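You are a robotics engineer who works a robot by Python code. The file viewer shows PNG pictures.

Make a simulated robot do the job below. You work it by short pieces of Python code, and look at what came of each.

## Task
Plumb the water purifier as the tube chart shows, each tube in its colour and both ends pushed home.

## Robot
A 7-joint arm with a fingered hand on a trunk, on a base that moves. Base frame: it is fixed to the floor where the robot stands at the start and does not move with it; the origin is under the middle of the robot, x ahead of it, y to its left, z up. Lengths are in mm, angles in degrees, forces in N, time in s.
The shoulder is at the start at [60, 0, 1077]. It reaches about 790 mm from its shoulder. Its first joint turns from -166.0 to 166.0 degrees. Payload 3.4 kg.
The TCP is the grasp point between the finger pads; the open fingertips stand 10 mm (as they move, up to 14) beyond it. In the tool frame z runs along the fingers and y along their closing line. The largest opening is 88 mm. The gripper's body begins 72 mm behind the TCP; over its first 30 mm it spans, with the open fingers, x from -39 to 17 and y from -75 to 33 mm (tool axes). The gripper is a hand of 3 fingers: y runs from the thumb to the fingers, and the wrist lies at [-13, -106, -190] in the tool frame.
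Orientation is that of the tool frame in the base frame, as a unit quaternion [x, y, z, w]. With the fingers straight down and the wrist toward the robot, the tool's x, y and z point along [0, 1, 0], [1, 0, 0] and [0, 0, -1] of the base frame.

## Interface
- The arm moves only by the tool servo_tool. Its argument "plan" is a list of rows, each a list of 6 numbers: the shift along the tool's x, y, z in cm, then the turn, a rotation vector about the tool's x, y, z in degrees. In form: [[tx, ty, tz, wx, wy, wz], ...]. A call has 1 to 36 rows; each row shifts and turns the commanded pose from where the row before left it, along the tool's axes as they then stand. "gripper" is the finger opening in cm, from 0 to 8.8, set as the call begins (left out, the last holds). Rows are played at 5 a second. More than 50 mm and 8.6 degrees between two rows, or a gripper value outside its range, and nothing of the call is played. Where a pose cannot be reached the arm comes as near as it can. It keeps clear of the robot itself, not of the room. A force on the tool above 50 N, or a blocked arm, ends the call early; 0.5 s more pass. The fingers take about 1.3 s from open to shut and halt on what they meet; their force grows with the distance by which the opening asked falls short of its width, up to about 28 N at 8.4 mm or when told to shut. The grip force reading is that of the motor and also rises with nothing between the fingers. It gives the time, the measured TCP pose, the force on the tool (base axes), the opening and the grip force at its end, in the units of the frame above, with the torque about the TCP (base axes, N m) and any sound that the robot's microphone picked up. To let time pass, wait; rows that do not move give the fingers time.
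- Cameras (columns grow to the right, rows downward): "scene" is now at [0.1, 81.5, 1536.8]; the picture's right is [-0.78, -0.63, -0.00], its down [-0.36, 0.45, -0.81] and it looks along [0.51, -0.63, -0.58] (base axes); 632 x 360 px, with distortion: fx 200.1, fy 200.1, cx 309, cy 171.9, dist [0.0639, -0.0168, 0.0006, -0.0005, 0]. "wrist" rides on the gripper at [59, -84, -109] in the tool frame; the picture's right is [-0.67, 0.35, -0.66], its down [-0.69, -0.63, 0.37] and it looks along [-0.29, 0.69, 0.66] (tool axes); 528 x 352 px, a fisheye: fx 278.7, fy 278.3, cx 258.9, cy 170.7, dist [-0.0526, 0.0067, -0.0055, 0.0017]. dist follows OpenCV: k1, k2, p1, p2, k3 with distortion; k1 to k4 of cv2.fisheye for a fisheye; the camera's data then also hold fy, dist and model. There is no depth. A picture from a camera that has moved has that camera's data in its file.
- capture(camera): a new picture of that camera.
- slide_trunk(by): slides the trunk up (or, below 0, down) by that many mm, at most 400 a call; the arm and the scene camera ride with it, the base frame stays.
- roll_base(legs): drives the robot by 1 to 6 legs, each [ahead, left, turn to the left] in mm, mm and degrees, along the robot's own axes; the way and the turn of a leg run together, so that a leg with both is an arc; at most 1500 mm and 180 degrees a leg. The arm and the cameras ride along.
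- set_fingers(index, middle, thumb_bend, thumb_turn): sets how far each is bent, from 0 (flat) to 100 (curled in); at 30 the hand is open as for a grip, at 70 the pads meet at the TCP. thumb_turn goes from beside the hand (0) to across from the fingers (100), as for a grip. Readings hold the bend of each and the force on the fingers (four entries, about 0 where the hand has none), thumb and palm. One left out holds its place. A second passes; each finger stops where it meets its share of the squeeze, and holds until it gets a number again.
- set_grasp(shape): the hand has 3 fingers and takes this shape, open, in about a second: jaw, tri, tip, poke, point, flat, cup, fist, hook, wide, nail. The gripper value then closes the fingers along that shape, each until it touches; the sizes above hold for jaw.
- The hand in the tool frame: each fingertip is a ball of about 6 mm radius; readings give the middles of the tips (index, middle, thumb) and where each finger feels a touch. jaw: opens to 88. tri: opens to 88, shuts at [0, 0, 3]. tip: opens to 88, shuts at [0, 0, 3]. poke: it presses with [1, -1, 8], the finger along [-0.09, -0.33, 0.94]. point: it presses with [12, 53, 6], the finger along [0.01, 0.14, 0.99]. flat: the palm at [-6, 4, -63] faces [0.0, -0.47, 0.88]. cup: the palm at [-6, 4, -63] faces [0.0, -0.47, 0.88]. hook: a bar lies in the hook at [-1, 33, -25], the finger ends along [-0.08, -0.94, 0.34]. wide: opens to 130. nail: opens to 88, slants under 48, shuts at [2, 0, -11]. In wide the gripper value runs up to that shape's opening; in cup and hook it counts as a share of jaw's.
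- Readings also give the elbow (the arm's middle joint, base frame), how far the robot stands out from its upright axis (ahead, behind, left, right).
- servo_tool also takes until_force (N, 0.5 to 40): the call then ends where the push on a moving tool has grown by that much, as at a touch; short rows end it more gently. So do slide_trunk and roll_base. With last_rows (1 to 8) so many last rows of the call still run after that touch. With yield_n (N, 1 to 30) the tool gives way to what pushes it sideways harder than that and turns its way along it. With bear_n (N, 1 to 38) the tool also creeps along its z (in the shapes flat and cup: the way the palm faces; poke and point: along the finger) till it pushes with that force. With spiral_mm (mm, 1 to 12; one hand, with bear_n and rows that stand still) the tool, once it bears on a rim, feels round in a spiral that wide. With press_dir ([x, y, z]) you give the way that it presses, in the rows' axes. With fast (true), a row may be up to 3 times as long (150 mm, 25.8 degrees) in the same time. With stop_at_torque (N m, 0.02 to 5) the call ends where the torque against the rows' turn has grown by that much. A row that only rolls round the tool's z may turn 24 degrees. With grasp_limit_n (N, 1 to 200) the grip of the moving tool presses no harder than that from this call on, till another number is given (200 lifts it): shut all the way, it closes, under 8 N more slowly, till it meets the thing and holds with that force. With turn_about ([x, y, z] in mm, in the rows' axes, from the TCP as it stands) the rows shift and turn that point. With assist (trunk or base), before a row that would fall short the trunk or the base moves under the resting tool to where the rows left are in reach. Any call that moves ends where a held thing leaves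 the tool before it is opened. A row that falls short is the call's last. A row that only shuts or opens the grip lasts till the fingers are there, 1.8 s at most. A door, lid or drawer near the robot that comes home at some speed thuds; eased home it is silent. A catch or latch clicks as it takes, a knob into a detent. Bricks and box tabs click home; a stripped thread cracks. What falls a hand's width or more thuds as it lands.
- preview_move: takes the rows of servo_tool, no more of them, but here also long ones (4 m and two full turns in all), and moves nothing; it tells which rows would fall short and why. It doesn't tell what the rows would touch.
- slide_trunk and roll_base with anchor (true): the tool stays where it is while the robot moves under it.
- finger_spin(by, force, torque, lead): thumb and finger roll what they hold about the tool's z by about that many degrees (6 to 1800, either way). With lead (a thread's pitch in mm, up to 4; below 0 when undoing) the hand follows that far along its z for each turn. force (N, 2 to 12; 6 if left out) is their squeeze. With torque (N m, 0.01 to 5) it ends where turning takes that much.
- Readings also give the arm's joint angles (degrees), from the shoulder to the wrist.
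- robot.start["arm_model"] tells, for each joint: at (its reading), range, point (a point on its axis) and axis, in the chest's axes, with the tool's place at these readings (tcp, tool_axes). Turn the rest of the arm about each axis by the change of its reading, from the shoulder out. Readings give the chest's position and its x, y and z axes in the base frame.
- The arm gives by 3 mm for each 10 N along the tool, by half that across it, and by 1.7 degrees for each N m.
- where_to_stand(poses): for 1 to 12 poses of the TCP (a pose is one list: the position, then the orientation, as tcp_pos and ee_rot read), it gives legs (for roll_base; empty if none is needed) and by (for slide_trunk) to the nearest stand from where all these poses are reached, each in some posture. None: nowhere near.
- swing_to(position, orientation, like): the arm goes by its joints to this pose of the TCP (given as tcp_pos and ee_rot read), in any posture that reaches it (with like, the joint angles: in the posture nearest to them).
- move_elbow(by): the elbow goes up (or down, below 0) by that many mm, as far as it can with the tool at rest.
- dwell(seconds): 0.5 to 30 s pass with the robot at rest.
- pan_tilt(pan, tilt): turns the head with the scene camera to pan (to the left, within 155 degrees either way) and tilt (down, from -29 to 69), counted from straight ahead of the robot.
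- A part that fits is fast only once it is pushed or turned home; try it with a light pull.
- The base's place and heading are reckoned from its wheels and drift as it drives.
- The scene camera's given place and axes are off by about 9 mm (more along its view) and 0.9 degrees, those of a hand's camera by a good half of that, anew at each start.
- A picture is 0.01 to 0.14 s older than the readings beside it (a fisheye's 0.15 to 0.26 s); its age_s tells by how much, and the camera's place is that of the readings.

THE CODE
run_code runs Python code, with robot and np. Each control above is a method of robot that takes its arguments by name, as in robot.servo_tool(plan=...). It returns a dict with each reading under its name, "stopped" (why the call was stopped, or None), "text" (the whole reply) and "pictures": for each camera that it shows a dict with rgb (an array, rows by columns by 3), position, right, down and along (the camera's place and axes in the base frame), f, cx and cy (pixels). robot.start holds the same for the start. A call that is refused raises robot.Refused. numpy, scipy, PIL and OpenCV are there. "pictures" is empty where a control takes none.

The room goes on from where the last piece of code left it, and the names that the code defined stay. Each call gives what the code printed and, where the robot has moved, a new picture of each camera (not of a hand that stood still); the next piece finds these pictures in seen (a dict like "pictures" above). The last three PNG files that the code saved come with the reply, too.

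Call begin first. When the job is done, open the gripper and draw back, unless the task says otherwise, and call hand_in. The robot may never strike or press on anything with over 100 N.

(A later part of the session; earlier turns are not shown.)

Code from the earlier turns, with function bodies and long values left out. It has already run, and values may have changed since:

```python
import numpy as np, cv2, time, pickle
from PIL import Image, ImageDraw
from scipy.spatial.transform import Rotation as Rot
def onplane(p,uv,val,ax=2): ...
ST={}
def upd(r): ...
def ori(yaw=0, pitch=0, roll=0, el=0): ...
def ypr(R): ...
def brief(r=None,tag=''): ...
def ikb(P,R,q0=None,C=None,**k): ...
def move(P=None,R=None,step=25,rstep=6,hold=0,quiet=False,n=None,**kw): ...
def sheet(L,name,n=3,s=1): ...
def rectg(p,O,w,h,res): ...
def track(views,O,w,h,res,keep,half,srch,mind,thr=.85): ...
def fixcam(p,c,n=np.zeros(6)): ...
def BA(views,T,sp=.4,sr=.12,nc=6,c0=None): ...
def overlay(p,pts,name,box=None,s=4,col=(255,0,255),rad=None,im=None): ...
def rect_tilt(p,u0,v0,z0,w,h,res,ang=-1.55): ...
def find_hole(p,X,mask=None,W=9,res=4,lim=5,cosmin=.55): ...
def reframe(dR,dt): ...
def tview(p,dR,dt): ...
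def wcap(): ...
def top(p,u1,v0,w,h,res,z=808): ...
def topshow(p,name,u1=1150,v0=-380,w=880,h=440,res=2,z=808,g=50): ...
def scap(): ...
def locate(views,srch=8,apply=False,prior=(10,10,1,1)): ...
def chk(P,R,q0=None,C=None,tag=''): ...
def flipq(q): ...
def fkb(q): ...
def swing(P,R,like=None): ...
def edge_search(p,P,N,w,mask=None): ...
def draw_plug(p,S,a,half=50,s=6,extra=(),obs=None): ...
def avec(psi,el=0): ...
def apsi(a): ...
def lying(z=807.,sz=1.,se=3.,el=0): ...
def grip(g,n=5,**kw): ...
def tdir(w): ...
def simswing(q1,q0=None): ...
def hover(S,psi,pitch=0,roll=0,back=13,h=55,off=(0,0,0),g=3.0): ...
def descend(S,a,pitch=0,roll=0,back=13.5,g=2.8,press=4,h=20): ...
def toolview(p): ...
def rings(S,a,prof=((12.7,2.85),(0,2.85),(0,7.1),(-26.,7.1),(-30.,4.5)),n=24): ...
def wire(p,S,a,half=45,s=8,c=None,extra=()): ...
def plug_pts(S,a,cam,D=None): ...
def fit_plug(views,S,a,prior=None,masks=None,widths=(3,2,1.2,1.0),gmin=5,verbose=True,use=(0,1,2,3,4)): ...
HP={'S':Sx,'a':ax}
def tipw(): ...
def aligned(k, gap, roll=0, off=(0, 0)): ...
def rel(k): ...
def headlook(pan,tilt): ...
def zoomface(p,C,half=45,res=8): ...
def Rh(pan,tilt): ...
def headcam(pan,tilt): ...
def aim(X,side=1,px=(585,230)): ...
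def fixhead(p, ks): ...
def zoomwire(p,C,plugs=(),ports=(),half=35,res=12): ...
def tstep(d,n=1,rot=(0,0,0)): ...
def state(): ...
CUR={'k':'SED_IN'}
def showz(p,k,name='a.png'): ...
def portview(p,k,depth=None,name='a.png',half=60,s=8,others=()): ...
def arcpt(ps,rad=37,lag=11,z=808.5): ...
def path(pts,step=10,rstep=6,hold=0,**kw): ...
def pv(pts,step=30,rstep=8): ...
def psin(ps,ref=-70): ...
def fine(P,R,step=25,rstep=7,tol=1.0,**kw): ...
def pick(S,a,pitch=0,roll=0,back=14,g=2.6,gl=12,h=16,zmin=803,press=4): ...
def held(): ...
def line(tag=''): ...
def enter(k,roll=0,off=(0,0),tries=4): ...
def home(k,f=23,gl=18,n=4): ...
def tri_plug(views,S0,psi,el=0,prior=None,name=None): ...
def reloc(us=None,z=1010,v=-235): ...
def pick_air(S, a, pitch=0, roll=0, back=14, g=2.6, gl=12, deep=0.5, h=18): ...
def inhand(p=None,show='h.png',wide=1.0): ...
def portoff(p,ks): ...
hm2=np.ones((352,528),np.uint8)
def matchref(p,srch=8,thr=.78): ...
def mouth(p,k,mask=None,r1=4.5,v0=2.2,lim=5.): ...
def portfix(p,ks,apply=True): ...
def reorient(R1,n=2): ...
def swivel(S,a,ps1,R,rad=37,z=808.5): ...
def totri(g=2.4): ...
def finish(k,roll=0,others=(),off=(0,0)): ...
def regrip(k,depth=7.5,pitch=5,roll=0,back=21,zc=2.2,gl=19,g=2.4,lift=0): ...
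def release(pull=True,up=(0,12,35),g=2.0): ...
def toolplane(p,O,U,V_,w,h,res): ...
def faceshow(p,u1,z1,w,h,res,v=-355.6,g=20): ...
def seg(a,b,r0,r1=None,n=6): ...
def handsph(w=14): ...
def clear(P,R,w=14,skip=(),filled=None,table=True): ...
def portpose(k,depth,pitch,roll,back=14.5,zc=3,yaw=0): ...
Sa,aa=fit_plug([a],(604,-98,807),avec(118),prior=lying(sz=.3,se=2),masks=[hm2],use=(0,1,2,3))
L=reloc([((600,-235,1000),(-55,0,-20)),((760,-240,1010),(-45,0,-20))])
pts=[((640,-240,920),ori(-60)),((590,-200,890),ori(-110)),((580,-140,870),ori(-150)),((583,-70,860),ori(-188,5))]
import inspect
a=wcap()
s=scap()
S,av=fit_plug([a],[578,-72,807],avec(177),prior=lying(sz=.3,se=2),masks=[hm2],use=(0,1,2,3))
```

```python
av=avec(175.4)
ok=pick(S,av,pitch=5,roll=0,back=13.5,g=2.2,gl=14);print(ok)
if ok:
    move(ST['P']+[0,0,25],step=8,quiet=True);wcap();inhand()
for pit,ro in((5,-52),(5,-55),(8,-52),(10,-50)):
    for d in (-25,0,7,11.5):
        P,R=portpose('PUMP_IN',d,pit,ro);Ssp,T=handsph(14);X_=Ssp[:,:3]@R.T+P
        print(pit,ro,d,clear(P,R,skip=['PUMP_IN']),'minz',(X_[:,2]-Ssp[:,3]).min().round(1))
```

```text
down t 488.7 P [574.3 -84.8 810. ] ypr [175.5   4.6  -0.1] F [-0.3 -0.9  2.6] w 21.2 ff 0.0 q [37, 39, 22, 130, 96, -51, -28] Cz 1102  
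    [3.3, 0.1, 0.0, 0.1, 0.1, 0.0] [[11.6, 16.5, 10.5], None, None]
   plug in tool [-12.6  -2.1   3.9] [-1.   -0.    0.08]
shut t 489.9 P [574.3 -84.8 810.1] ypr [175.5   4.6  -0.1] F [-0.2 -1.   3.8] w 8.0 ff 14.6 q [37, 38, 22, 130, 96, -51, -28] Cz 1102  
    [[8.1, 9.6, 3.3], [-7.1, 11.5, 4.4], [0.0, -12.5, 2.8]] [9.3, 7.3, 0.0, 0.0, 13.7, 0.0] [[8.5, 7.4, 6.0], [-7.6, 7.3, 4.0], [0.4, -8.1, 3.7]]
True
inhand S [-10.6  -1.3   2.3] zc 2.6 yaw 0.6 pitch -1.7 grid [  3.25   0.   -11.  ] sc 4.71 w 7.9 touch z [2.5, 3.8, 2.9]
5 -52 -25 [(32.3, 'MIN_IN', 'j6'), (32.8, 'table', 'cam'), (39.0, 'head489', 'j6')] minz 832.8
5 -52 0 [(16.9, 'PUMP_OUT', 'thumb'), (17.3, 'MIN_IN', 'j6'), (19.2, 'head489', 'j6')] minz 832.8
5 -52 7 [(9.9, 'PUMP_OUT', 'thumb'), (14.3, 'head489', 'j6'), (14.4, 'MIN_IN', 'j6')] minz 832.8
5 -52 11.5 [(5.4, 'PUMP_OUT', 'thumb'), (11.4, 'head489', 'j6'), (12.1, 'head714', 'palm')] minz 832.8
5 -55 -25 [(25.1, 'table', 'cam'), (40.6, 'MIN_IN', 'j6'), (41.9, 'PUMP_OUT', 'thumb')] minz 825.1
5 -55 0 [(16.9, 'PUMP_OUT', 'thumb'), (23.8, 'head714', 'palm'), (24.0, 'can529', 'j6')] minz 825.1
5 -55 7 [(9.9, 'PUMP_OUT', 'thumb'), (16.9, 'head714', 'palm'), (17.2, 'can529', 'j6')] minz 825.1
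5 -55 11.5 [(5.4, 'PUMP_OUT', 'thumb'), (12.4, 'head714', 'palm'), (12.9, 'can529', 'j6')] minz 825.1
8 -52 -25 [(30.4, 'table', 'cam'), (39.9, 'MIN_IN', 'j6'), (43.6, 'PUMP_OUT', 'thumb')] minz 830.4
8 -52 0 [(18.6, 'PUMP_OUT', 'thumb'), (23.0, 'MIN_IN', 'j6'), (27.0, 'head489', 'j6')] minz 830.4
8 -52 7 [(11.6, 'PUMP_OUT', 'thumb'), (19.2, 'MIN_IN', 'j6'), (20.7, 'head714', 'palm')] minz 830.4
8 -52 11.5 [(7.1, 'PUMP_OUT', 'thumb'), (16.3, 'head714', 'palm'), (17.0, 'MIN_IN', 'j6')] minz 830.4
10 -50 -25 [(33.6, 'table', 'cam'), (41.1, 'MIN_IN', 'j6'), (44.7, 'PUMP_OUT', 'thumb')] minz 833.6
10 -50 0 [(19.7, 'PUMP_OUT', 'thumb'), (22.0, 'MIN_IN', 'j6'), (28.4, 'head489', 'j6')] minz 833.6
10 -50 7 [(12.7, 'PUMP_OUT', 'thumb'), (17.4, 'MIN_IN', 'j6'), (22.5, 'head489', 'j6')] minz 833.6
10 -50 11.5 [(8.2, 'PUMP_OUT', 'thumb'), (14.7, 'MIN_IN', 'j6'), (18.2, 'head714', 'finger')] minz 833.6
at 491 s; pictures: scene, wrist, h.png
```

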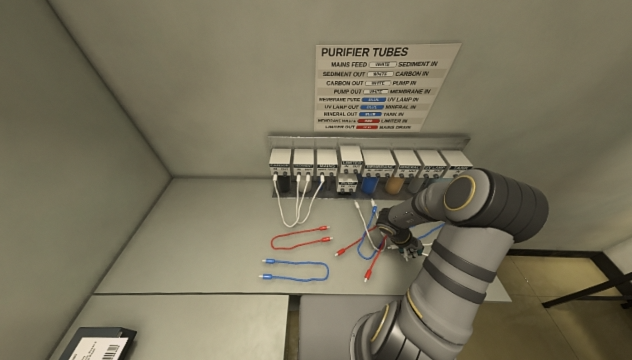

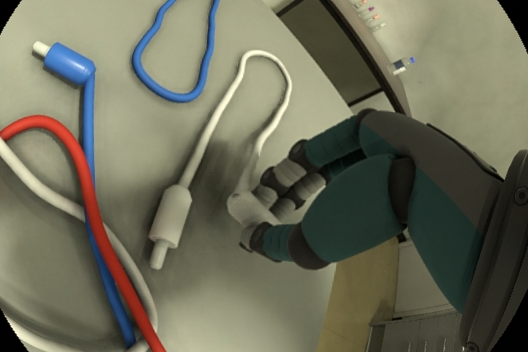

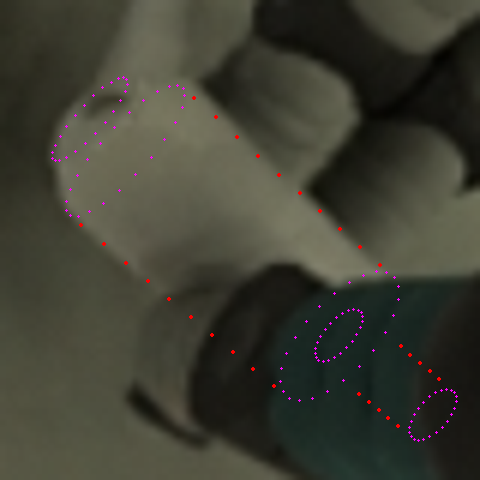

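```python
for ro in (-50,-55,-58,-61,-64):
    for gap in (25,0,-7,-11.5):
        P,R=aligned('PUMP_IN',gap,ro)
        print(ro,gap,P.round(0),clear(P,R,skip=['PUMP_IN']))
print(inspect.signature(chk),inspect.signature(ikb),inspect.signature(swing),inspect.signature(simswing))
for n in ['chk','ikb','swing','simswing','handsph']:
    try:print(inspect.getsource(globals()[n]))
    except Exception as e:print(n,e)
```

```text
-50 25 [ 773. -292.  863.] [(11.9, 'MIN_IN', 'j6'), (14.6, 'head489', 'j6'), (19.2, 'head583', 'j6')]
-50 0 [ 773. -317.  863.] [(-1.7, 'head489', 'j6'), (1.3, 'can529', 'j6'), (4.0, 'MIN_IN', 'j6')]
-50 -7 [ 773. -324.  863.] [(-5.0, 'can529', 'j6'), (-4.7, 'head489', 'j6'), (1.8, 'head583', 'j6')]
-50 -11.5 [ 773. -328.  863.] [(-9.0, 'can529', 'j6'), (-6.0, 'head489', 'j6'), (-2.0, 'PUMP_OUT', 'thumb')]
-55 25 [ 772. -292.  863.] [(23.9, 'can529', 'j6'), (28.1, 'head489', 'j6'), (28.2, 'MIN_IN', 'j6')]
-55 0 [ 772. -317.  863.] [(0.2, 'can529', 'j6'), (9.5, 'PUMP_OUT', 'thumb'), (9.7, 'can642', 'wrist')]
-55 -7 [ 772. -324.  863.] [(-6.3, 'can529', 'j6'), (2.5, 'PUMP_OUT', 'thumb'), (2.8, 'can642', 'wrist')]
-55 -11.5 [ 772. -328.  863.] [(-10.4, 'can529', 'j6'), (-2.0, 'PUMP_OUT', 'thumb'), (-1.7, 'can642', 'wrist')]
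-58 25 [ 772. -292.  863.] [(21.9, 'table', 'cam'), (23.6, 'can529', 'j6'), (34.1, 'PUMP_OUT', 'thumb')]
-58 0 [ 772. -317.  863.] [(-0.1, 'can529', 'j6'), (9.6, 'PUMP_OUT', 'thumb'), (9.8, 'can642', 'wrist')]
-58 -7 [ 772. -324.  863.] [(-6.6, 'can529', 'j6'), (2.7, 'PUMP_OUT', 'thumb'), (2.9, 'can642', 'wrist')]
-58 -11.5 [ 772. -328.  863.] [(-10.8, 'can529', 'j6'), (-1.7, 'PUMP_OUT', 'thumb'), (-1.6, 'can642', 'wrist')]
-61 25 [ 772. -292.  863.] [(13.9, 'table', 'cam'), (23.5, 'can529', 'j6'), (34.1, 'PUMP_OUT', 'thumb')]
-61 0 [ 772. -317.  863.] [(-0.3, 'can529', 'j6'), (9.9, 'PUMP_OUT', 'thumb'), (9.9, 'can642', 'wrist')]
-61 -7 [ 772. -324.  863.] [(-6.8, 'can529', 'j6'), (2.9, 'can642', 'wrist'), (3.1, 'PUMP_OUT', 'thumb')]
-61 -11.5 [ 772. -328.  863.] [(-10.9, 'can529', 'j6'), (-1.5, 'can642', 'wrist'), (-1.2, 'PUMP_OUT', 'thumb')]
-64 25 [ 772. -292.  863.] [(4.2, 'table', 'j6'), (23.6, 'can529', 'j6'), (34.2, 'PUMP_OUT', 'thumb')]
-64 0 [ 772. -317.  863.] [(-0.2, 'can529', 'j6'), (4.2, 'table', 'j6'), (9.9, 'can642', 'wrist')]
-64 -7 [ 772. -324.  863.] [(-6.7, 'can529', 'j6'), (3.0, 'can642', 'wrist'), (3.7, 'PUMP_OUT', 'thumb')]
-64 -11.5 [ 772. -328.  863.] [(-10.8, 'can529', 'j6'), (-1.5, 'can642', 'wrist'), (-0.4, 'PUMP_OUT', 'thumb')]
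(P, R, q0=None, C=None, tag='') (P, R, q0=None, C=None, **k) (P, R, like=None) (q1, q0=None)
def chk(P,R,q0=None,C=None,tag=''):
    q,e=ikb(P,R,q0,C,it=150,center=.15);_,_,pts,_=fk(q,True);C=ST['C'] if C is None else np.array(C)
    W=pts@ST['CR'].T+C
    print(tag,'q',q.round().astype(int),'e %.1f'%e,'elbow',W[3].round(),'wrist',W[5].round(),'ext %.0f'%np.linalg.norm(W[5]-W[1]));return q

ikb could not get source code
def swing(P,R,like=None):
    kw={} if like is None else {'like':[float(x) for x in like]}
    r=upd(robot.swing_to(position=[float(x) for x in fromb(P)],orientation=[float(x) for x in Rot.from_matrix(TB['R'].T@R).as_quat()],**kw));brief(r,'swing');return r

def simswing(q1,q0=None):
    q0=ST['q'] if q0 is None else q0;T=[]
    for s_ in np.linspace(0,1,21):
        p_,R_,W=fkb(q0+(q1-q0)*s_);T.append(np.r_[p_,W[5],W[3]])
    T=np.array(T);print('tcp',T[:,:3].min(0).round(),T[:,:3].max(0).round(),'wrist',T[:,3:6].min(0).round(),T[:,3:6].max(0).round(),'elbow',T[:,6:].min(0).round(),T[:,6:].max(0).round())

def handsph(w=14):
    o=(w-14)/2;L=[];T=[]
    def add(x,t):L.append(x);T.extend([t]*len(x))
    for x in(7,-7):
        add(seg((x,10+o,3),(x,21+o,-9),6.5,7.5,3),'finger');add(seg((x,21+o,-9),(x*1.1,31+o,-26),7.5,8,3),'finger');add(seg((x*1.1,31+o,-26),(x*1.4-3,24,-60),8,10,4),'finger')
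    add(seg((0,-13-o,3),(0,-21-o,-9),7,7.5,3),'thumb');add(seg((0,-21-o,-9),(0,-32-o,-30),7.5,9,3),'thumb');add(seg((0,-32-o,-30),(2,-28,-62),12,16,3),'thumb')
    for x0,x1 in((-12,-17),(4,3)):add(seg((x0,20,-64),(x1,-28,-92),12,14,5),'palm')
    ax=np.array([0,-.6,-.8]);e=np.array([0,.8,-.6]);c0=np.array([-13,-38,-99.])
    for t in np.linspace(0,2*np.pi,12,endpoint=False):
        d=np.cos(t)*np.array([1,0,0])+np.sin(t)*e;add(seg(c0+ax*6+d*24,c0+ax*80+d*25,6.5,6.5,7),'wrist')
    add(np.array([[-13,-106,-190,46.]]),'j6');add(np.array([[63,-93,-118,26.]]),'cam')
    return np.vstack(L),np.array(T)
at 491 s; pictures: none, as the robot has not moved
```

```python
print(ST['r']['text'])
print(ST['r']['fingertips'],ST['r']['touch'])
```

```text
time: 491.2
tcp_pos: [565.5, -154.6, 834.6]
ee_rot: [-0.619, 0.784, 0.027, 0.034]
force: [-0.7, 1.1, -0.2]
wrist_torque: [0.01, 0.02, -0.02]
gripper_width: 7.9
finger_force: 13.8
shape: tri
bend: [67.0, 66.0, 66.0, 100.0]
finger forces: [6.8, 7.3, 0.0, 0.1, 14.2, 0.0]
fingertips: [[6.6, 8.6, 1.9], [-7.1, 11.5, 4.4], [0.0, -12.5, 2.8]]
touch: [[7.8, 5.8, 2.5], [-8.2, 6.5, 3.8], [1.0, -8.0, 2.9]]
joint angles: [38.5, 33.2, 23.9, 131.7, 100.0, -50.8, -32.4]
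elbow: [665.1, -43.0, 1306.5]
joints allow a turn about the tool's z of: [280.0, -290.0]
trunk travel left (down, up): [-576.0, 14.0]
robot x, y, heading: [780.8, 144.2, -97.4]
stands out: [424.0, 276.0, 278.0, 263.0]
chest position: [783.6, 145.1, 1102.5]
chest axes: [[-0.1267, -0.9919, 0.0004], [0.9919, -0.1267, -0.0003], [0.0003, 0.0003, 1.0]]
head pan, tilt: [-0.1, 44.9]
[[6.6, 8.6, 1.9], [-7.1, 11.5, 4.4], [0.0, -12.5, 2.8]] [[7.8, 5.8, 2.5], [-8.2, 6.5, 3.8], [1.0, -8.0, 2.9]]
at 491 s; pictures: none, as the robot has not moved
```

```python
R1=ori(-215,3,0)
pts=[(np.array([580,-65,822.]),R1)]
if pv(pts+[(np.array([580,-65,808.]),R1)]):
    path(pts,step=8,rstep=6,hold=1)
    r=upd(robot.servo_tool(plan=tstep((0,0,-14),5),until_force=2));brief(r,'down')
    r=upd(robot.servo_tool(plan=[[0]*6]*2,gripper=2.2));brief(r,'open')
    Sg=ST['P']+ST['R']@HP['S'];Sg[2]=807
    move(ST['P']+[0,0,20],step=8,quiet=True)
    fine(Sg+avec(145)*5+[0,0,50],R1)
    a=wcap();S,av=fit_plug([a],Sg,avec(148),prior=lying(sz=.3,se=2),masks=[hm2],use=(0,1,2,3))
    Image.fromarray(draw_plug(a,S,av)).save('a.png')
```

```text
every row is in reach
path err 2.2 t 492.9 P [580.1 -66.9 821. ] ypr [145.3   3.3  -0.1] F [0.7 0.9 0.3] w 7.1 ff 14.3 q [38, 39, 24, 124, 118, -59, -20] Cz 1102  
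down t 494.7 P [581.7 -66.1 809.6] ypr [145.5   3.3  -0.1] F [0.1 0.8 0.1] w 7.2 ff 13.5 q [38, 41, 23, 123, 117, -58, -19] Cz 1102 stopped in row 5: the force on the tool changed by as much as was asked; the commanded pose now lies on the row's line, as far along as the tool got ["stopped in row 5: the force on the tool changed by as much as was asked; the commanded pose now lies on the row's line, as far along as the tool got"]
open t 496.2 P [581.7 -66.  809.4] ypr [145.5   3.3  -0.1] F [ 0.1 -0.6  0.7] w 23.6 ff 0.1 q [38, 41, 23, 123, 117, -58, -19] Cz 1102  
fit S [586.74 -53.29 807.17] a [0.503, 0.864, 0.025] psi,el [149.8   1.4] n [[20, 10, 6, 3, 0]] rms 0.79
at 498 s; pictures: scene, wrist, a.png
```

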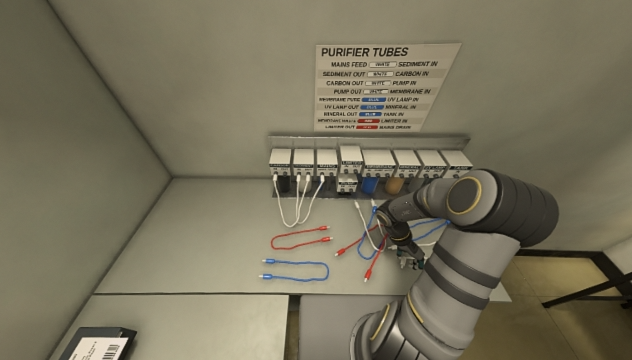

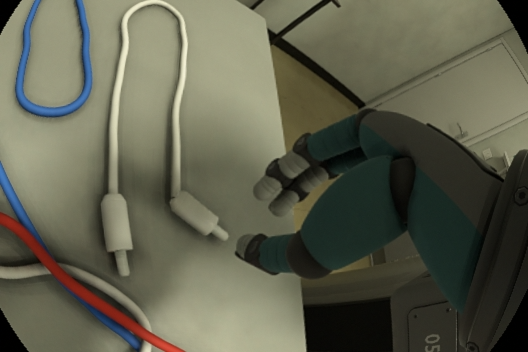

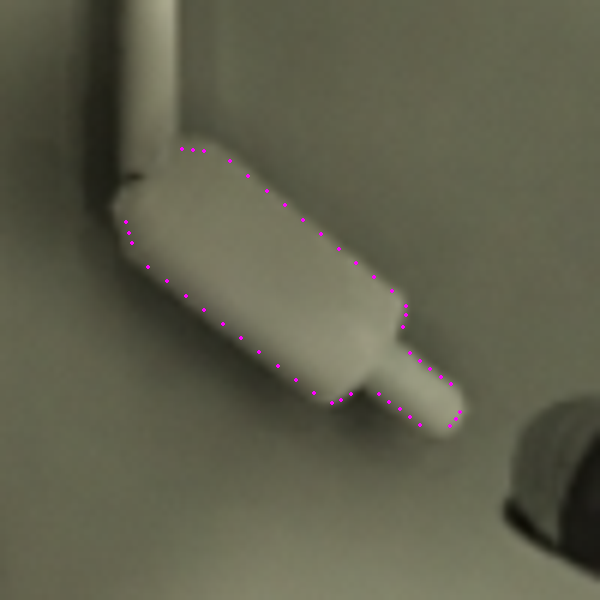

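```python
av=avec(149.5)
ok=pick(S,av,pitch=3,roll=0,back=16,g=2.2,gl=13,press=3);print(ok)
if ok:
    move(ST['P']+[0,0,25],step=8,quiet=True);wcap();inhand();print(ST['r']['fingertips'],ST['r']['touch'],ST['r']['finger forces'])
```

```text
down t 502.8 P [577.4 -66.1 810.7] ypr [149.9   2.8   0.1] F [-0.6 -1.3  3.7] w 22.2 ff 0.1 q [37, 40, 22, 125, 113, -56, -20] Cz 1102  
    [4.1, 0.0, 0.0, 0.0, 0.0, 0.1] [[10.8, 16.9, 10.3], None, None]
   plug in tool [-15.6  -1.6   4.3] [-1.   -0.01  0.05]
shut t 504.2 P [577.7 -66.  810.1] ypr [149.9   2.8   0.1] F [-0.2  0.1  1.3] w 11.7 ff 13.3 q [37, 40, 22, 126, 113, -56, -19] Cz 1102  
    [[8.5, 9.1, 2.9], [-7.3, 10.2, 2.4], [0.8, -13.3, 2.3]] [6.1, 5.9, 0.0, 0.0, 12.0, 0.0] [[7.6, 4.8, 2.4], [-7.8, 5.9, 3.0], [1.0, -9.0, 2.0]]
True
inhand S [-10.6  -2.3   2.4] zc 1.9 yaw 0.4 pitch 2.9 grid [  2.5   2.  -11. ] sc 5.37 w 10.9 touch z [3.0, 3.5, 0.9]
[[7.0, 8.9, 3.2], [-7.5, 8.7, 3.7], [-0.7, -13.0, 2.3]] [[7.3, 4.6, 3.0], [-7.8, 6.0, 3.5], [1.3, -8.8, 0.9]] [5.5, 5.9, 0.1, 0.0, 11.5, 0.1]
at 506 s; pictures: scene, wrist, h.png
```

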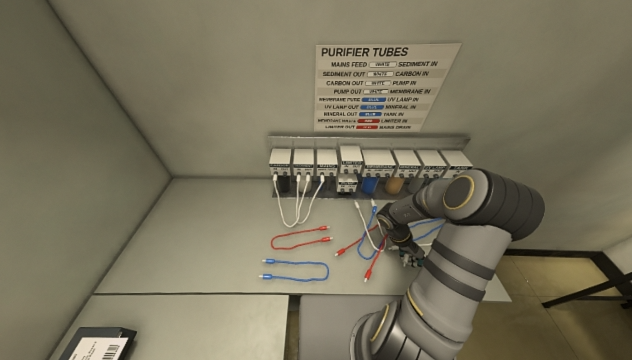

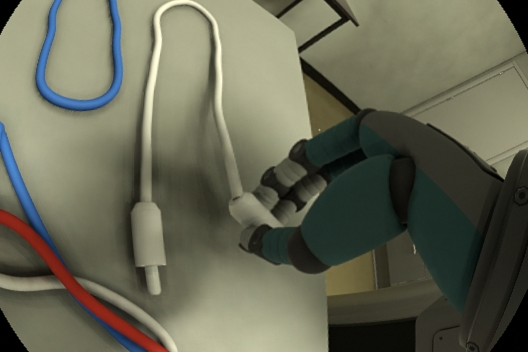

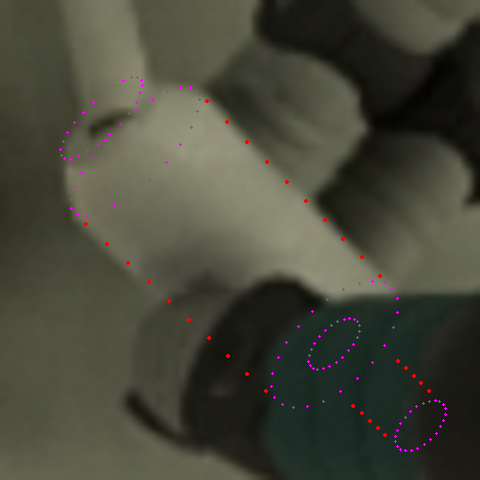

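```python
HP['S'][0]=-14.5
def simpath(pts,q=None,n=8,C=None,P0=None,R0=None):
    q=ST['q'] if q is None else q;P0=ST['P'] if P0 is None else P0;R0=ST['R'] if R0 is None else R0
    for P1,R1 in pts:
        P1=np.array(P1,float);rv=Rot.from_matrix(R0.T@R1).as_rotvec();mx=0;em=0
        for s_ in np.linspace(0,1,n+1)[1:]:
            q1,e=ikb(P0+(P1-P0)*s_,R0@Rot.from_rotvec(rv*s_).as_matrix(),q,C,it=60);mx=max(mx,np.abs(q1-q).max());em=max(em,e);q=q1
        _,_,W=fkb(q);print(P1.round(),'q',q.round().astype(int),'maxstep %.0f err %.1f'%(mx,em),'elbow',W[3].round(),'wrist',W[5].round());P0,R0=P1,R1
    return q
pts=[((545,-90,930),ori(-195,3,0)),((535,-130,1030),ori(-150,3,0)),((540,-180,1120),ori(-105,3,-10)),((570,-200,1185),ori(-70,3,-20)),((700,-200,1190),ori(-45,3,-25)),((785,-200,1185),ori(-30,3,-30)),((785,-210,1100),ori(-20,3,-35)),((780,-240,950),ori(-5,3,-45)),aligned('PUMP_IN',30,-55)]
simpath(pts);pv(pts)
for ro in (-52,-55,-58):
    for gap in (0,-7,-11.5):
        P,R=aligned('PUMP_IN',gap,ro)
        print(ro,gap,P.round(0),clear(P,R,skip=['PUMP_IN']))
```

```text
[545. -90. 930.] q [ 47  16  29 128 122 -56 -52] maxstep 4 err 0.0 elbow [ 685.  100. 1344.] wrist [ 648. -115. 1120.]
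[ 535. -130. 1030.] q [  54   -7   26  130  141  -32 -117] maxstep 12 err 0.0 elbow [ 754.  170. 1365.] wrist [ 625.  -75. 1220.]
[ 540. -180. 1120.] q [ -39  -31  -62  121  141  -30 -169] maxstep 20 err 0.1 elbow [ 646.  254. 1335.] wrist [ 573.  -47. 1289.]
[ 570. -200. 1185.] q [ -75  -81  -52  114  103  -64 -169] maxstep 14 err 41.8 elbow [ 492.  216. 1164.] wrist [ 558.  -42. 1328.]
[ 700. -200. 1190.] q [ -86  -81  -49  122  109  -59 -169] maxstep 2 err 61.7 elbow [ 491.  171. 1165.] wrist [ 640.  -52. 1326.]
[ 785. -200. 1185.] q [ -93  -81  -52  126  109  -49 -169] maxstep 1 err 70.6 elbow [ 495.  136. 1164.] wrist [ 691.  -62. 1305.]
[ 785. -210. 1100.] q [ -84  -81  -74  140   91  -19 -169] maxstep 4 err 100.3 elbow [ 488.  172. 1152.] wrist [ 691.  -64. 1178.]
[ 780. -240.  950.] q [-117  -69 -128   90   31   68 -127] maxstep 77 err 0.0 elbow [ 539.   39. 1175.] wrist [ 571. -224. 1010.]
[ 774. -282.  863.] q [-134  -81 -144   68   42   81 -135] maxstep 7 err 28.8 elbow [ 577.  -17. 1116.] wrist [ 565. -260.  919.]
would fall short: row 10, 11, 12, 13, 14, 15, 16, 17, 18, 19, 20 (row 10: joint 7 at its end (1 is at the shoulder); short by 22.0 mm and 11.0 degrees; another posture of the arm reaches the last pose; with assist the robot looks for a place from which the rows are in reach)
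-52 0 [ 774. -312.  863.] [(14.8, 'head489', 'j6'), (14.9, 'MIN_IN', 'j6'), (15.8, 'PUMP_OUT', 'thumb')]
-52 -7 [ 774. -319.  863.] [(8.8, 'PUMP_OUT', 'thumb'), (10.4, 'head489', 'j6'), (12.1, 'can529', 'j6')]
-52 -11.5 [ 774. -324.  863.] [(4.3, 'PUMP_OUT', 'thumb'), (7.8, 'head489', 'j6'), (7.9, 'can529', 'j6')]
-55 0 [ 774. -312.  863.] [(15.8, 'PUMP_OUT', 'thumb'), (18.2, 'can529', 'j6'), (20.4, 'head714', 'palm')]
-55 -7 [ 774. -319.  863.] [(8.8, 'PUMP_OUT', 'thumb'), (11.6, 'can529', 'j6'), (13.6, 'head714', 'palm')]
-55 -11.5 [ 774. -324.  863.] [(4.3, 'PUMP_OUT', 'thumb'), (7.3, 'can529', 'j6'), (9.3, 'head714', 'palm')]
-58 0 [ 773. -312.  863.] [(15.9, 'PUMP_OUT', 'thumb'), (17.9, 'can529', 'j6'), (19.4, 'table', 'cam')]
-58 -7 [ 773. -319.  863.] [(8.9, 'PUMP_OUT', 'thumb'), (11.2, 'can529', 'j6'), (13.9, 'head714', 'palm')]
-58 -11.5 [ 773. -324.  863.] [(4.4, 'PUMP_OUT', 'thumb'), (7.0, 'can529', 'j6'), (9.4, 'head714', 'palm')]
at 506 s; pictures: scene, wrist
```

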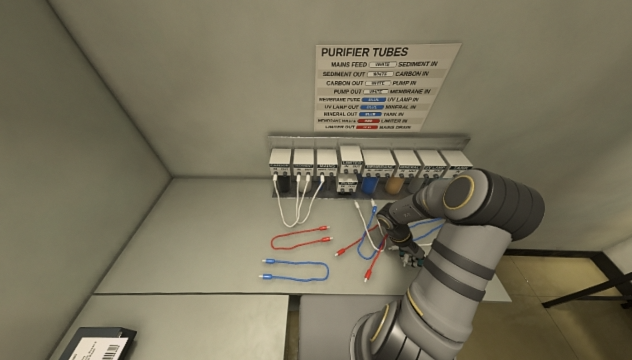

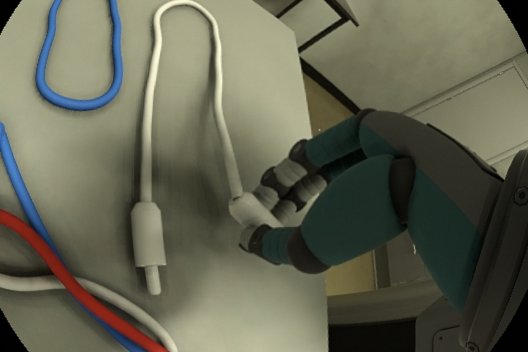

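```python
for pts in ([((580,-140,870),ori(-150,3,0)),((590,-200,890),ori(-110,3,0)),((640,-240,920),ori(-60,3,0))],
 [((560,-110,900),ori(-180,3,0)),((550,-170,930),ori(-140,3,0)),((560,-220,980),ori(-100,3,0)),((580,-240,1050),ori(-60,3,-10)),((600,-230,1185),ori(-30,3,-20)),((785,-200,1185),ori(-20,3,-30))],
 [((560,-110,900),ori(-180,3,0)),((550,-170,930),ori(-140,3,15)),((560,-220,980),ori(-100,3,20)),((580,-240,1050),ori(-60,3,10)),((600,-230,1185),ori(-20,3,-10)),((785,-200,1185),ori(-10,3,-30))],
 [((560,-110,900),ori(-180,3,0)),((550,-170,930),ori(-140,3,-15)),((560,-220,980),ori(-100,3,-25)),((580,-240,1050),ori(-60,3,-25)),((600,-230,1185),ori(-20,3,-20)),((785,-200,1185),ori(-10,3,-30))]):
    simpath(pts);pv(pts);print()
```

```text
[ 580. -140.  870.] q [ 41  23  24 136  80 -35 -47] maxstep 5 err 0.0 elbow [ 674.   73. 1330.] wrist [ 670.  -85. 1060.]
[ 590. -200.  890.] q [ 50  23  26 130  45 -11 -56] maxstep 5 err 0.0 elbow [ 658.   85. 1330.] wrist [ 624. -100. 1080.]
[ 640. -240.  920.] q [ 69  35  48 114  15  19 -75] maxstep 6 err 0.1 elbow [ 600.   96. 1303.] wrist [ 585. -150. 1110.]
every row is in reach

[ 560. -110.  900.] q [ 43  20  28 131 109 -49 -50] maxstep 4 err 0.0 elbow [ 678.   85. 1337.] wrist [ 666. -107. 1090.]
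[ 550. -170.  930.] q [ 50  15  28 130  96 -24 -79] maxstep 5 err 0.0 elbow [ 684.  108. 1347.] wrist [ 629. -100. 1120.]
[ 560. -220.  980.] q [  89   25   65  119  137  -17 -165] maxstep 16 err 0.1 elbow [ 624.  147. 1333.] wrist [ 576. -115. 1170.]
[ 580. -240. 1050.] q [ 109   80  101  116   96  -50 -169] maxstep 28 err 120.0 elbow [ 492.  229. 1152.] wrist [ 510.  -80. 1189.]
[ 600. -230. 1185.] q [  75  102  144  109   96  -89 -169] maxstep 27 err 176.8 elbow [ 500.   92. 1078.] wrist [ 565.  -76. 1333.]
[ 785. -200. 1185.] q [  62  108  144  122   97  -80 -169] maxstep 2 err 134.4 elbow [ 533.   39. 1050.] wrist [ 666.  -77. 1308.]
would fall short: row 19, 20, 21, 22, 23, 24, 25, 26 (row 19: joint 7 at its end (1 is at the shoulder); short by 11.0 mm and 6.0 degrees; another posture of the arm reaches the last pose; with assist the robot looks for a place from which the rows are in reach)

[ 560. -110.  900.] q [ 43  20  28 131 109 -49 -50] maxstep 4 err 0.0 elbow [ 678.   85. 1337.] wrist [ 666. -107. 1090.]
[ 550. -170.  930.] q [  63   22   39  118  132  -34 -120] maxstep 10 err 0.0 elbow [ 647.  106. 1333.] wrist [ 589. -134. 1141.]
[ 560. -220.  980.] q [  76   37   62  100  137  -49 -169] maxstep 7 err 0.0 elbow [ 589.  108. 1300.] wrist [ 563. -186. 1195.]
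[ 580. -240. 1050.] q [  94   76  101  104  102  -72 -169] maxstep 19 err 109.0 elbow [ 494.  161. 1174.] wrist [ 537. -145. 1223.]
[ 600. -230. 1185.] q [  70   97  144  104   99  -98 -169] maxstep 36 err 200.2 elbow [ 509.   70. 1099.] wrist [ 583.  -97. 1353.]
[ 785. -200. 1185.] q [  60  107  144  120  101  -81 -169] maxstep 2 err 164.1 elbow [ 537.   33. 1051.] wrist [ 667.  -85. 1309.]
would fall short: row 20, 21, 22, 23, 24, 25, 26, 27, 28 (row 20: joint 7 at its end (1 is at the shoulder); short by 12.0 mm and 6.0 degrees; another posture of the arm reaches the last pose; with assist the robot looks for a place from which the rows are in reach)

[ 560. -110.  900.] q [ 43  20  28 131 109 -49 -50] maxstep 4 err 0.0 elbow [ 678.   85. 1337.] wrist [ 666. -107. 1090.]
[ 550. -170.  930.] q [ 43  15  25 139  58 -37 -38] maxstep 8 err 0.0 elbow [ 691.  101. 1346.] wrist [ 664.  -71. 1086.]
[ 560. -220.  980.] q [ 68  13  33 137 -32 -30   9] maxstep 12 err 0.0 elbow [ 673.  132. 1350.] wrist [ 588.  -46. 1108.]
[ 580. -240. 1050.] q [  77   20   36  111 -113  -50   61] maxstep 14 err 0.0 elbow [ 639.  135. 1338.] wrist [ 489.  -89. 1178.]
[ 600. -230. 1185.] q [  64   33   37   65 -142  -95   81] maxstep 8 err 0.0 elbow [ 608.   89. 1306.] wrist [ 445. -176. 1328.]
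[ 785. -200. 1185.] q [  67   13   49   98 -123  -85   71] maxstep 6 err 0.0 elbow [ 683.  126. 1351.] wrist [ 601. -170. 1297.]
every row is in reach
at 506 s; pictures: scene, wrist
```

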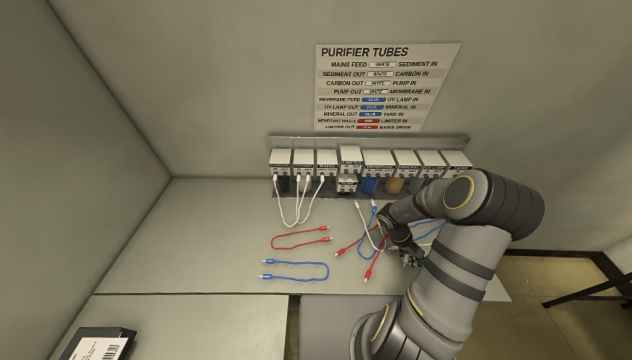

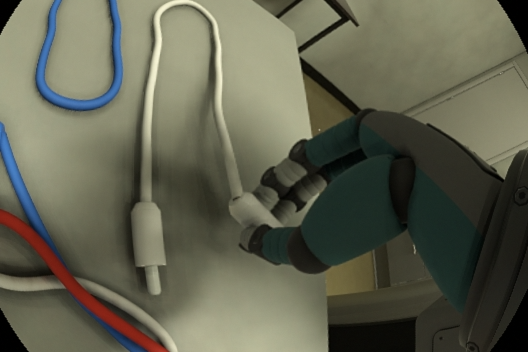

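```python
pts=[((560,-110,900),ori(-180,3,0)),((550,-165,940),ori(-140,3,-15)),((555,-200,1000),ori(-100,3,-22)),((570,-200,1080),ori(-60,3,-25)),((590,-190,1190),ori(-30,3,-22)),((785,-200,1190),ori(-10,3,-30))]
q=simpath(pts);pv(pts)
for dz in (60,100):
    C=ST['C']-[0,0,dz]
    simpath([((785,-215,1000),ori(-5,3,-40)),aligned('PUMP_IN',30,-54),aligned('PUMP_IN',-11,-54)],q=q,C=C,P0=np.array(pts[-1][0])-[0,0,dz],R0=pts[-1][1])
print([j['range'] for j in robot.start['arm_model']['joints']] if 'joints' in robot.start['arm_model'] else robot.start['arm_model'].keys())
```

```text
[ 560. -110.  900.] q [ 43  20  28 131 109 -49 -50] maxstep 4 err 0.0 elbow [ 678.   85. 1337.] wrist [ 666. -107. 1090.]
[ 550. -165.  940.] q [ 44  12  25 140  60 -35 -39] maxstep 8 err 0.0 elbow [ 699.  112. 1351.] wrist [ 664.  -66. 1096.]
[ 555. -200. 1000.] q [ 68   5  29 138 -49 -26  27] maxstep 17 err 0.1 elbow [ 706.  147. 1360.] wrist [ 582.  -33. 1137.]
[ 570. -200. 1080.] q [  75   10   26  115 -111  -61   62] maxstep 14 err 0.0 elbow [ 676.  146. 1353.] wrist [ 479.  -49. 1208.]
[ 590. -190. 1190.] q [  70   19   28   82 -130  -92   76] maxstep 5 err 0.0 elbow [ 647.  127. 1340.] wrist [ 442. -108. 1327.]
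[ 785. -200. 1190.] q [  60   11   40   97 -121  -87   71] maxstep 3 err 0.0 elbow [ 692.  124. 1353.] wrist [ 601. -170. 1302.]
every row is in reach
[ 785. -215. 1000.] q [  55   35   38  101 -125  -80   52] maxstep 4 err 0.0 elbow [ 619.   64. 1300.] wrist [ 582. -200. 1138.]
[ 774. -282.  863.] q [  41   79   32   61 -132  -91   50] maxstep 8 err 0.0 elbow [ 593.  -29. 1126.] wrist [ 558. -285.  949.]
[ 774. -323.  863.] q [  33   89   33   37 -131  -97   59] maxstep 4 err 0.2 elbow [ 626.  -49. 1078.] wrist [ 558. -326.  949.]
[ 785. -215. 1000.] q [  56   30   39   99 -123  -83   57] maxstep 3 err 0.0 elbow [ 632.   77. 1314.] wrist [ 582. -200. 1178.]
[ 774. -282.  863.] q [  43   72   33   66 -130  -90   52] maxstep 7 err 0.0 elbow [ 590.  -22. 1155.] wrist [ 558. -285.  989.]
[ 774. -323.  863.] q [  35   81   33   45 -130  -95   60] maxstep 3 err 0.2 elbow [ 616.  -45. 1113.] wrist [ 558. -326.  989.]
dict_keys(['at', 'range', 'point', 'axis', 'slides', 'tcp', 'tool_axes'])
at 506 s; pictures: scene, wrist
```

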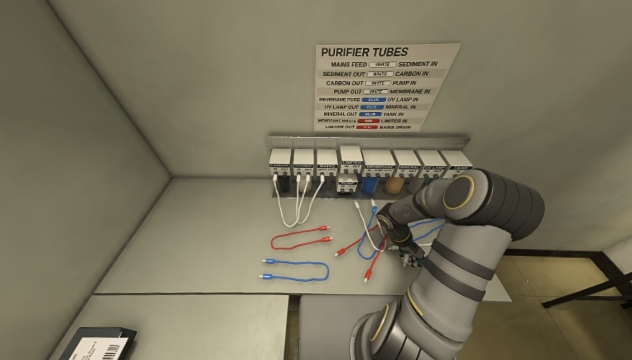

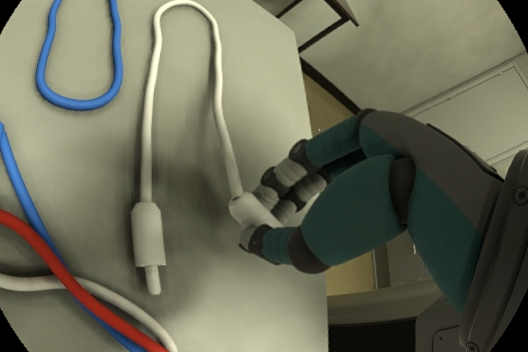

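```python
path(pts[:5],step=22,rstep=6)
s1=scap();w1=wcap();print(held(),ST['r']['gripper_width'])
if held():
    path(pts[5:],step=22,rstep=5,hold=3)
s2=scap();w2=wcap()
Image.fromarray(np.hstack([s1['rgb'][60:330,230:500],s2['rgb'][60:330,230:500]])).resize((1620,810),Image.BICUBIC).save('a.png')
```

```text
path err 3.5 t 512.9 P [ 590.4 -193.3 1191.1] ypr [-30.3   2.8 -21.7] F [-0.1 -0.3 -0.2] w 10.5 ff 12.8 q [69, 19, 28, 81, -131, -92, 76] Cz 1102  
True 10.5
path err 2.0 t 515.8 P [ 785.5 -198.5 1188.7] ypr [ -9.9   3.  -30.2] F [-0.6 -0.3 -1. ] w 8.9 ff 12.6 q [60, 12, 40, 97, -121, -88, 71] Cz 1102
at 516 s; pictures: scene, wrist, a.png
```

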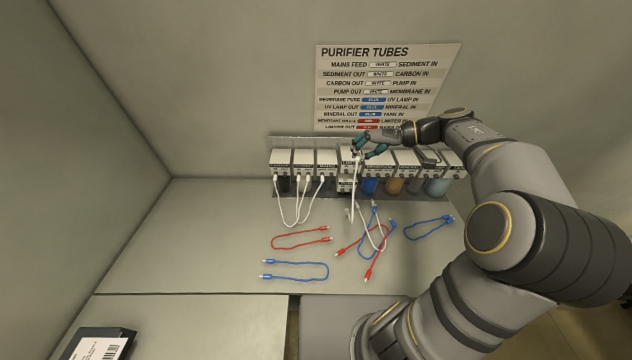

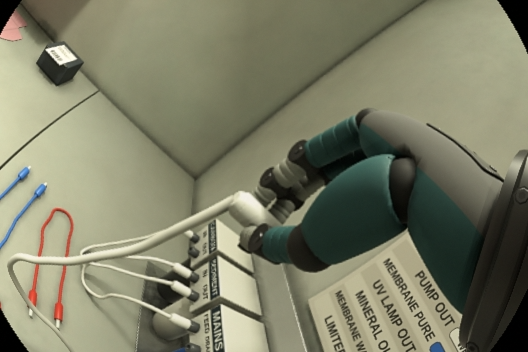

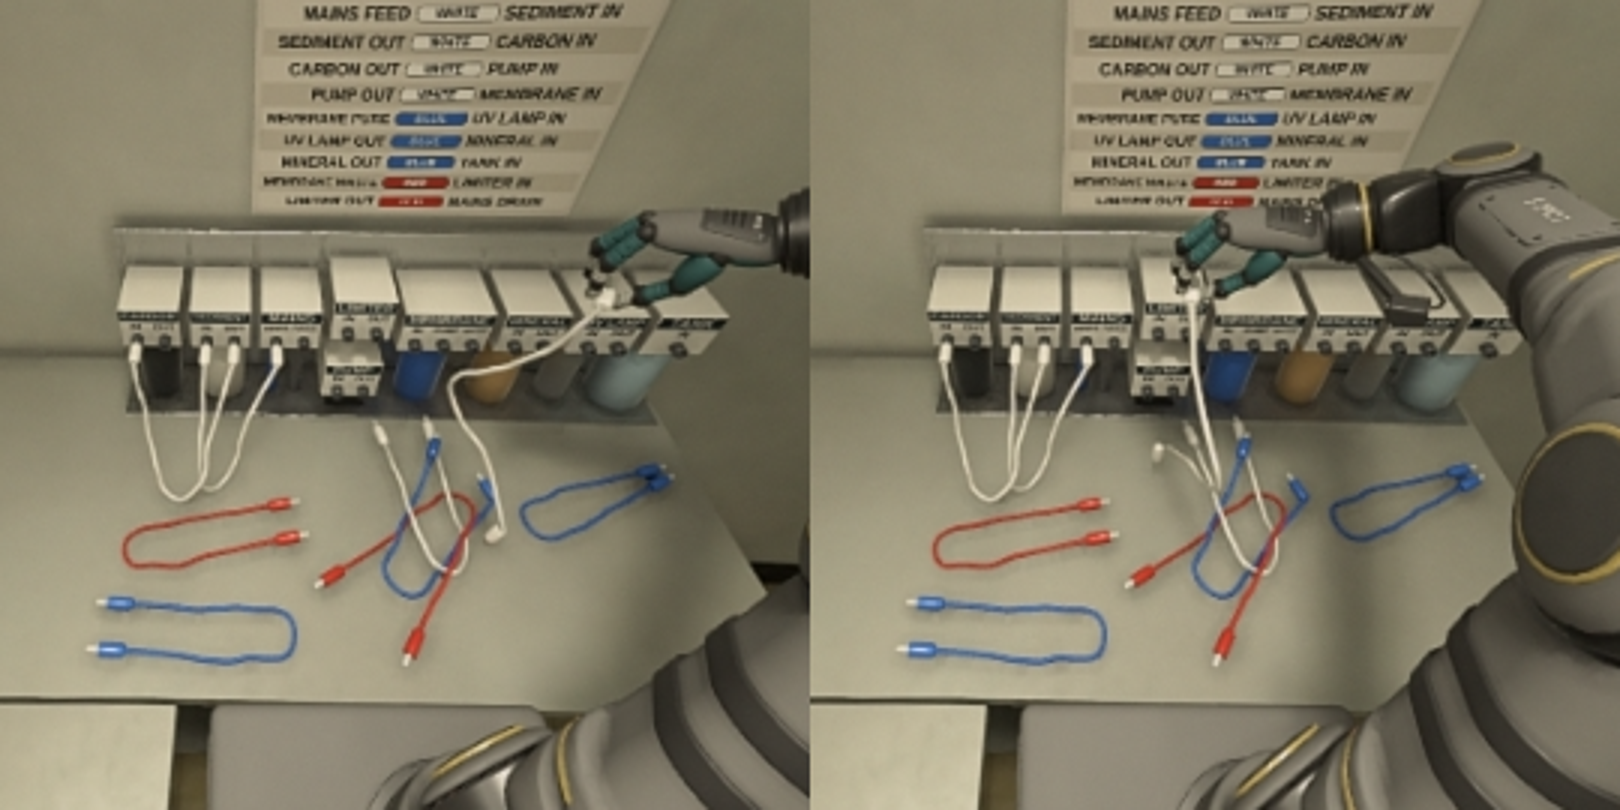

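```python
print(ST['r']['fingertips'],ST['r']['touch'])
for z in (810,830,850):print(z,onplane(s2,np.array([345.7,211]),z).round())
path([((800,-160,1180),ori(-10,3,-30))],step=15,hold=1)
r=upd(robot.slide_trunk(by=-100));brief(r,'trunk')
s1=scap()
if held():
    path([((790,-205,1000),ori(-5,3,-40)),((778,-250,915),ori(0,3,-50))],step=22,rstep=5)
    s2=scap();wcap();inhand();print(ST['r']['fingertips'],ST['r']['touch'])
Image.fromarray(np.hstack([s1['rgb'][60:330,230:500],s2['rgb'][60:330,230:500]])).resize((1620,810),Image.BICUBIC).save('a.png')
```

```text
[[6.3, 8.9, 2.2], [-6.9, 8.3, 3.0], [1.3, -12.7, 2.0]] [[6.5, 5.1, 3.3], [-7.3, 5.2, 3.0], [1.1, -9.0, 2.3]]
810 [ 758. -270.  810.]
830 [ 763. -256.  830.]
850 [ 767. -242.  850.]
path err 1.9 t 520.7 P [ 800.4 -159.  1181.5] ypr [ -9.8   3.1 -29.8] F [ 0.2  0.1 -0.6] w 9.7 ff 12.8 q [62, 0, 39, 109, -115, -91, 66] Cz 1102  
trunk t 522.5 P [ 800.3 -160.8 1081.6] ypr [ -9.8   3.2 -29.7] F [-0.6  0.5  0.3] w 9.7 ff 12.2 q [63, 0, 40, 109, -115, -91, 66] Cz 1003  
path err 1.0 t 525.2 P [ 777.3 -250.4  914.5] ypr [ -0.5   2.6 -50. ] F [ 0.6 -0.3  0.2] w 9.8 ff 13.0 q [48, 56, 34, 83, -128, -87, 51] Cz 1003  
inhand S [-10.5  -2.5   1.6] zc 1.2 yaw -0.3 pitch 2.0 grid [  1.   0. -11.] sc 5.46 w 9.8 touch z [3.3, 2.4, 2.1]
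[[8.0, 8.6, 3.0], [-7.2, 7.7, 3.1], [0.8, -13.0, 1.6]] [[8.5, 6.2, 3.3], [-7.0, 5.8, 2.4], [1.0, -8.8, 2.1]]
at 525 s; pictures: scene, wrist, h.png, a.png
```

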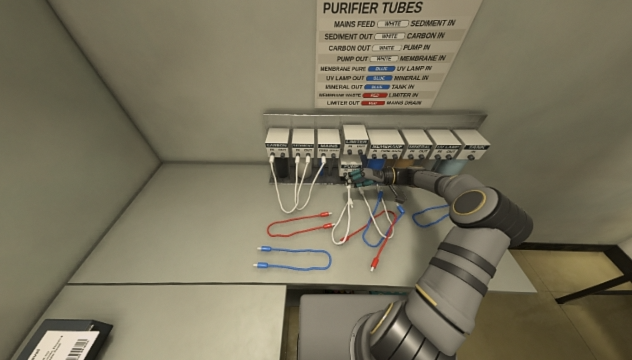

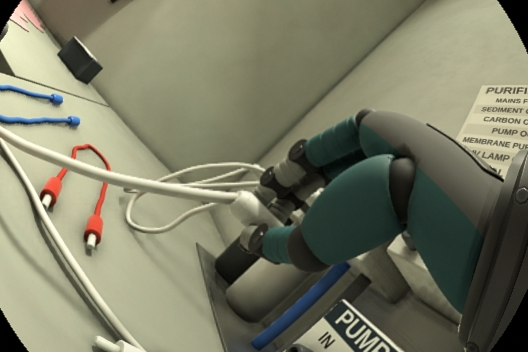

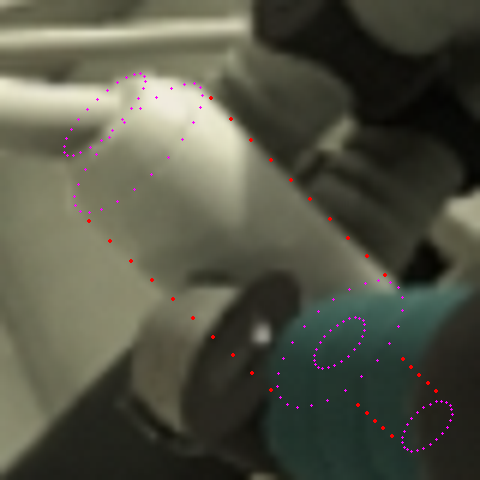

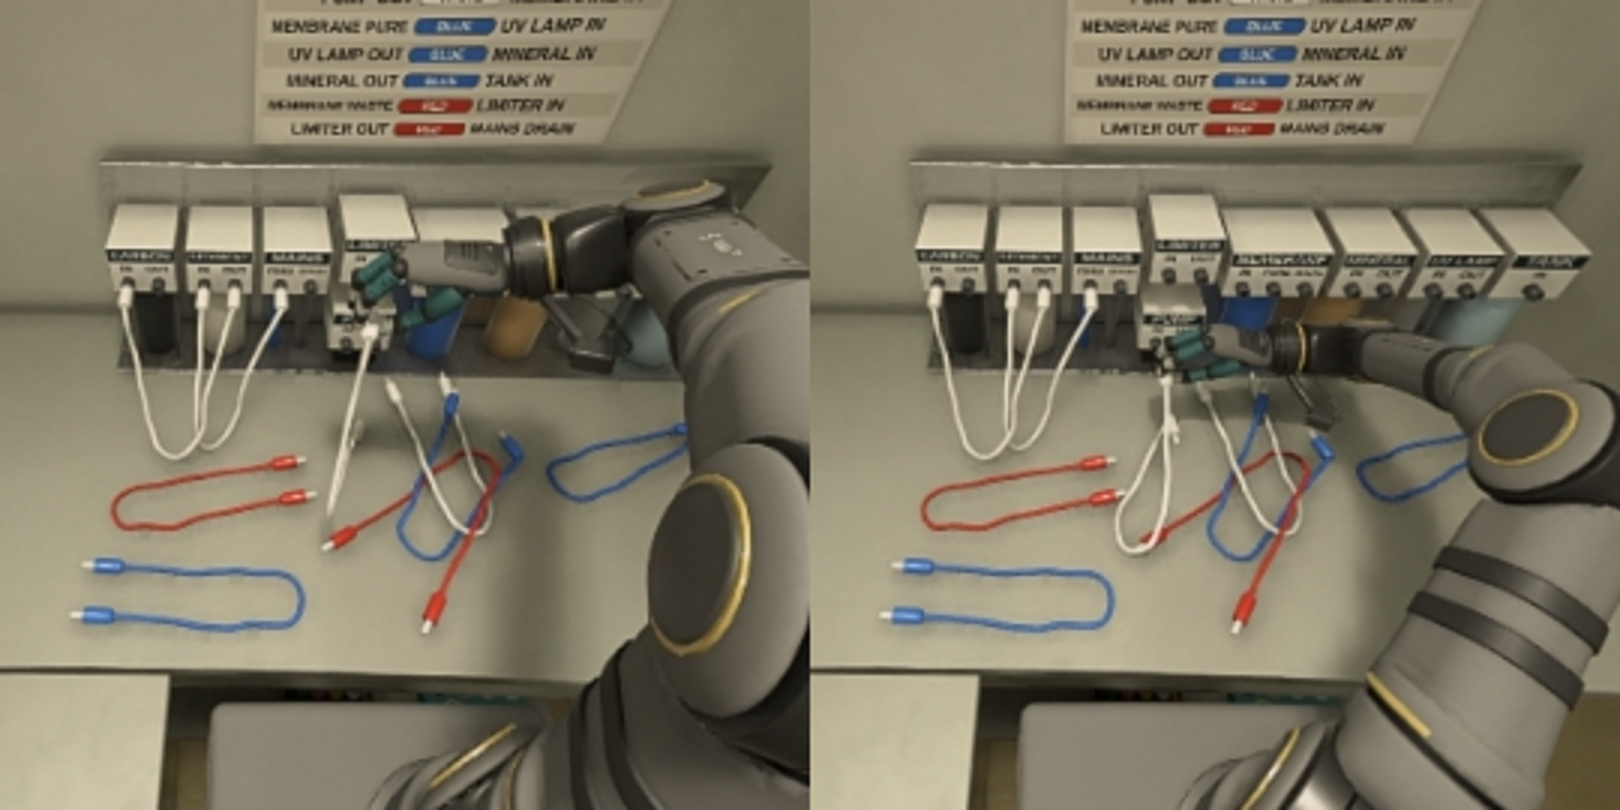

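```python
HP['S'][0]=-13
k='PUMP_IN';CUR['k']=k
P,R=aligned(k,25,-53);fine(P,R,step=12,tol=.8);line('al')
p=wcap();z=portfix(p,['PUMP_IN'],apply=False);portview(p,k,-25,half=100,s=4,others=('PUMP_OUT',))
print(ST['q'],clear(*aligned(k,-7,-53),skip=[k]))
```

```text
al t 528.4 tip [-0.4 26.4 -1. ] F [-0.1  0.7  1.1] T [-0.    0.03  0.  ] w 9.8 x [8.0, -7.2, 0.8]  
no mouth
[  40.    72.6   31.2   62.4 -129.1  -92.5   52.2] [(6.5, 'PUMP_OUT', 'thumb'), (6.8, 'can529', 'j6'), (10.4, 'head714', 'palm')]
at 528 s; pictures: scene, wrist, a.png
```

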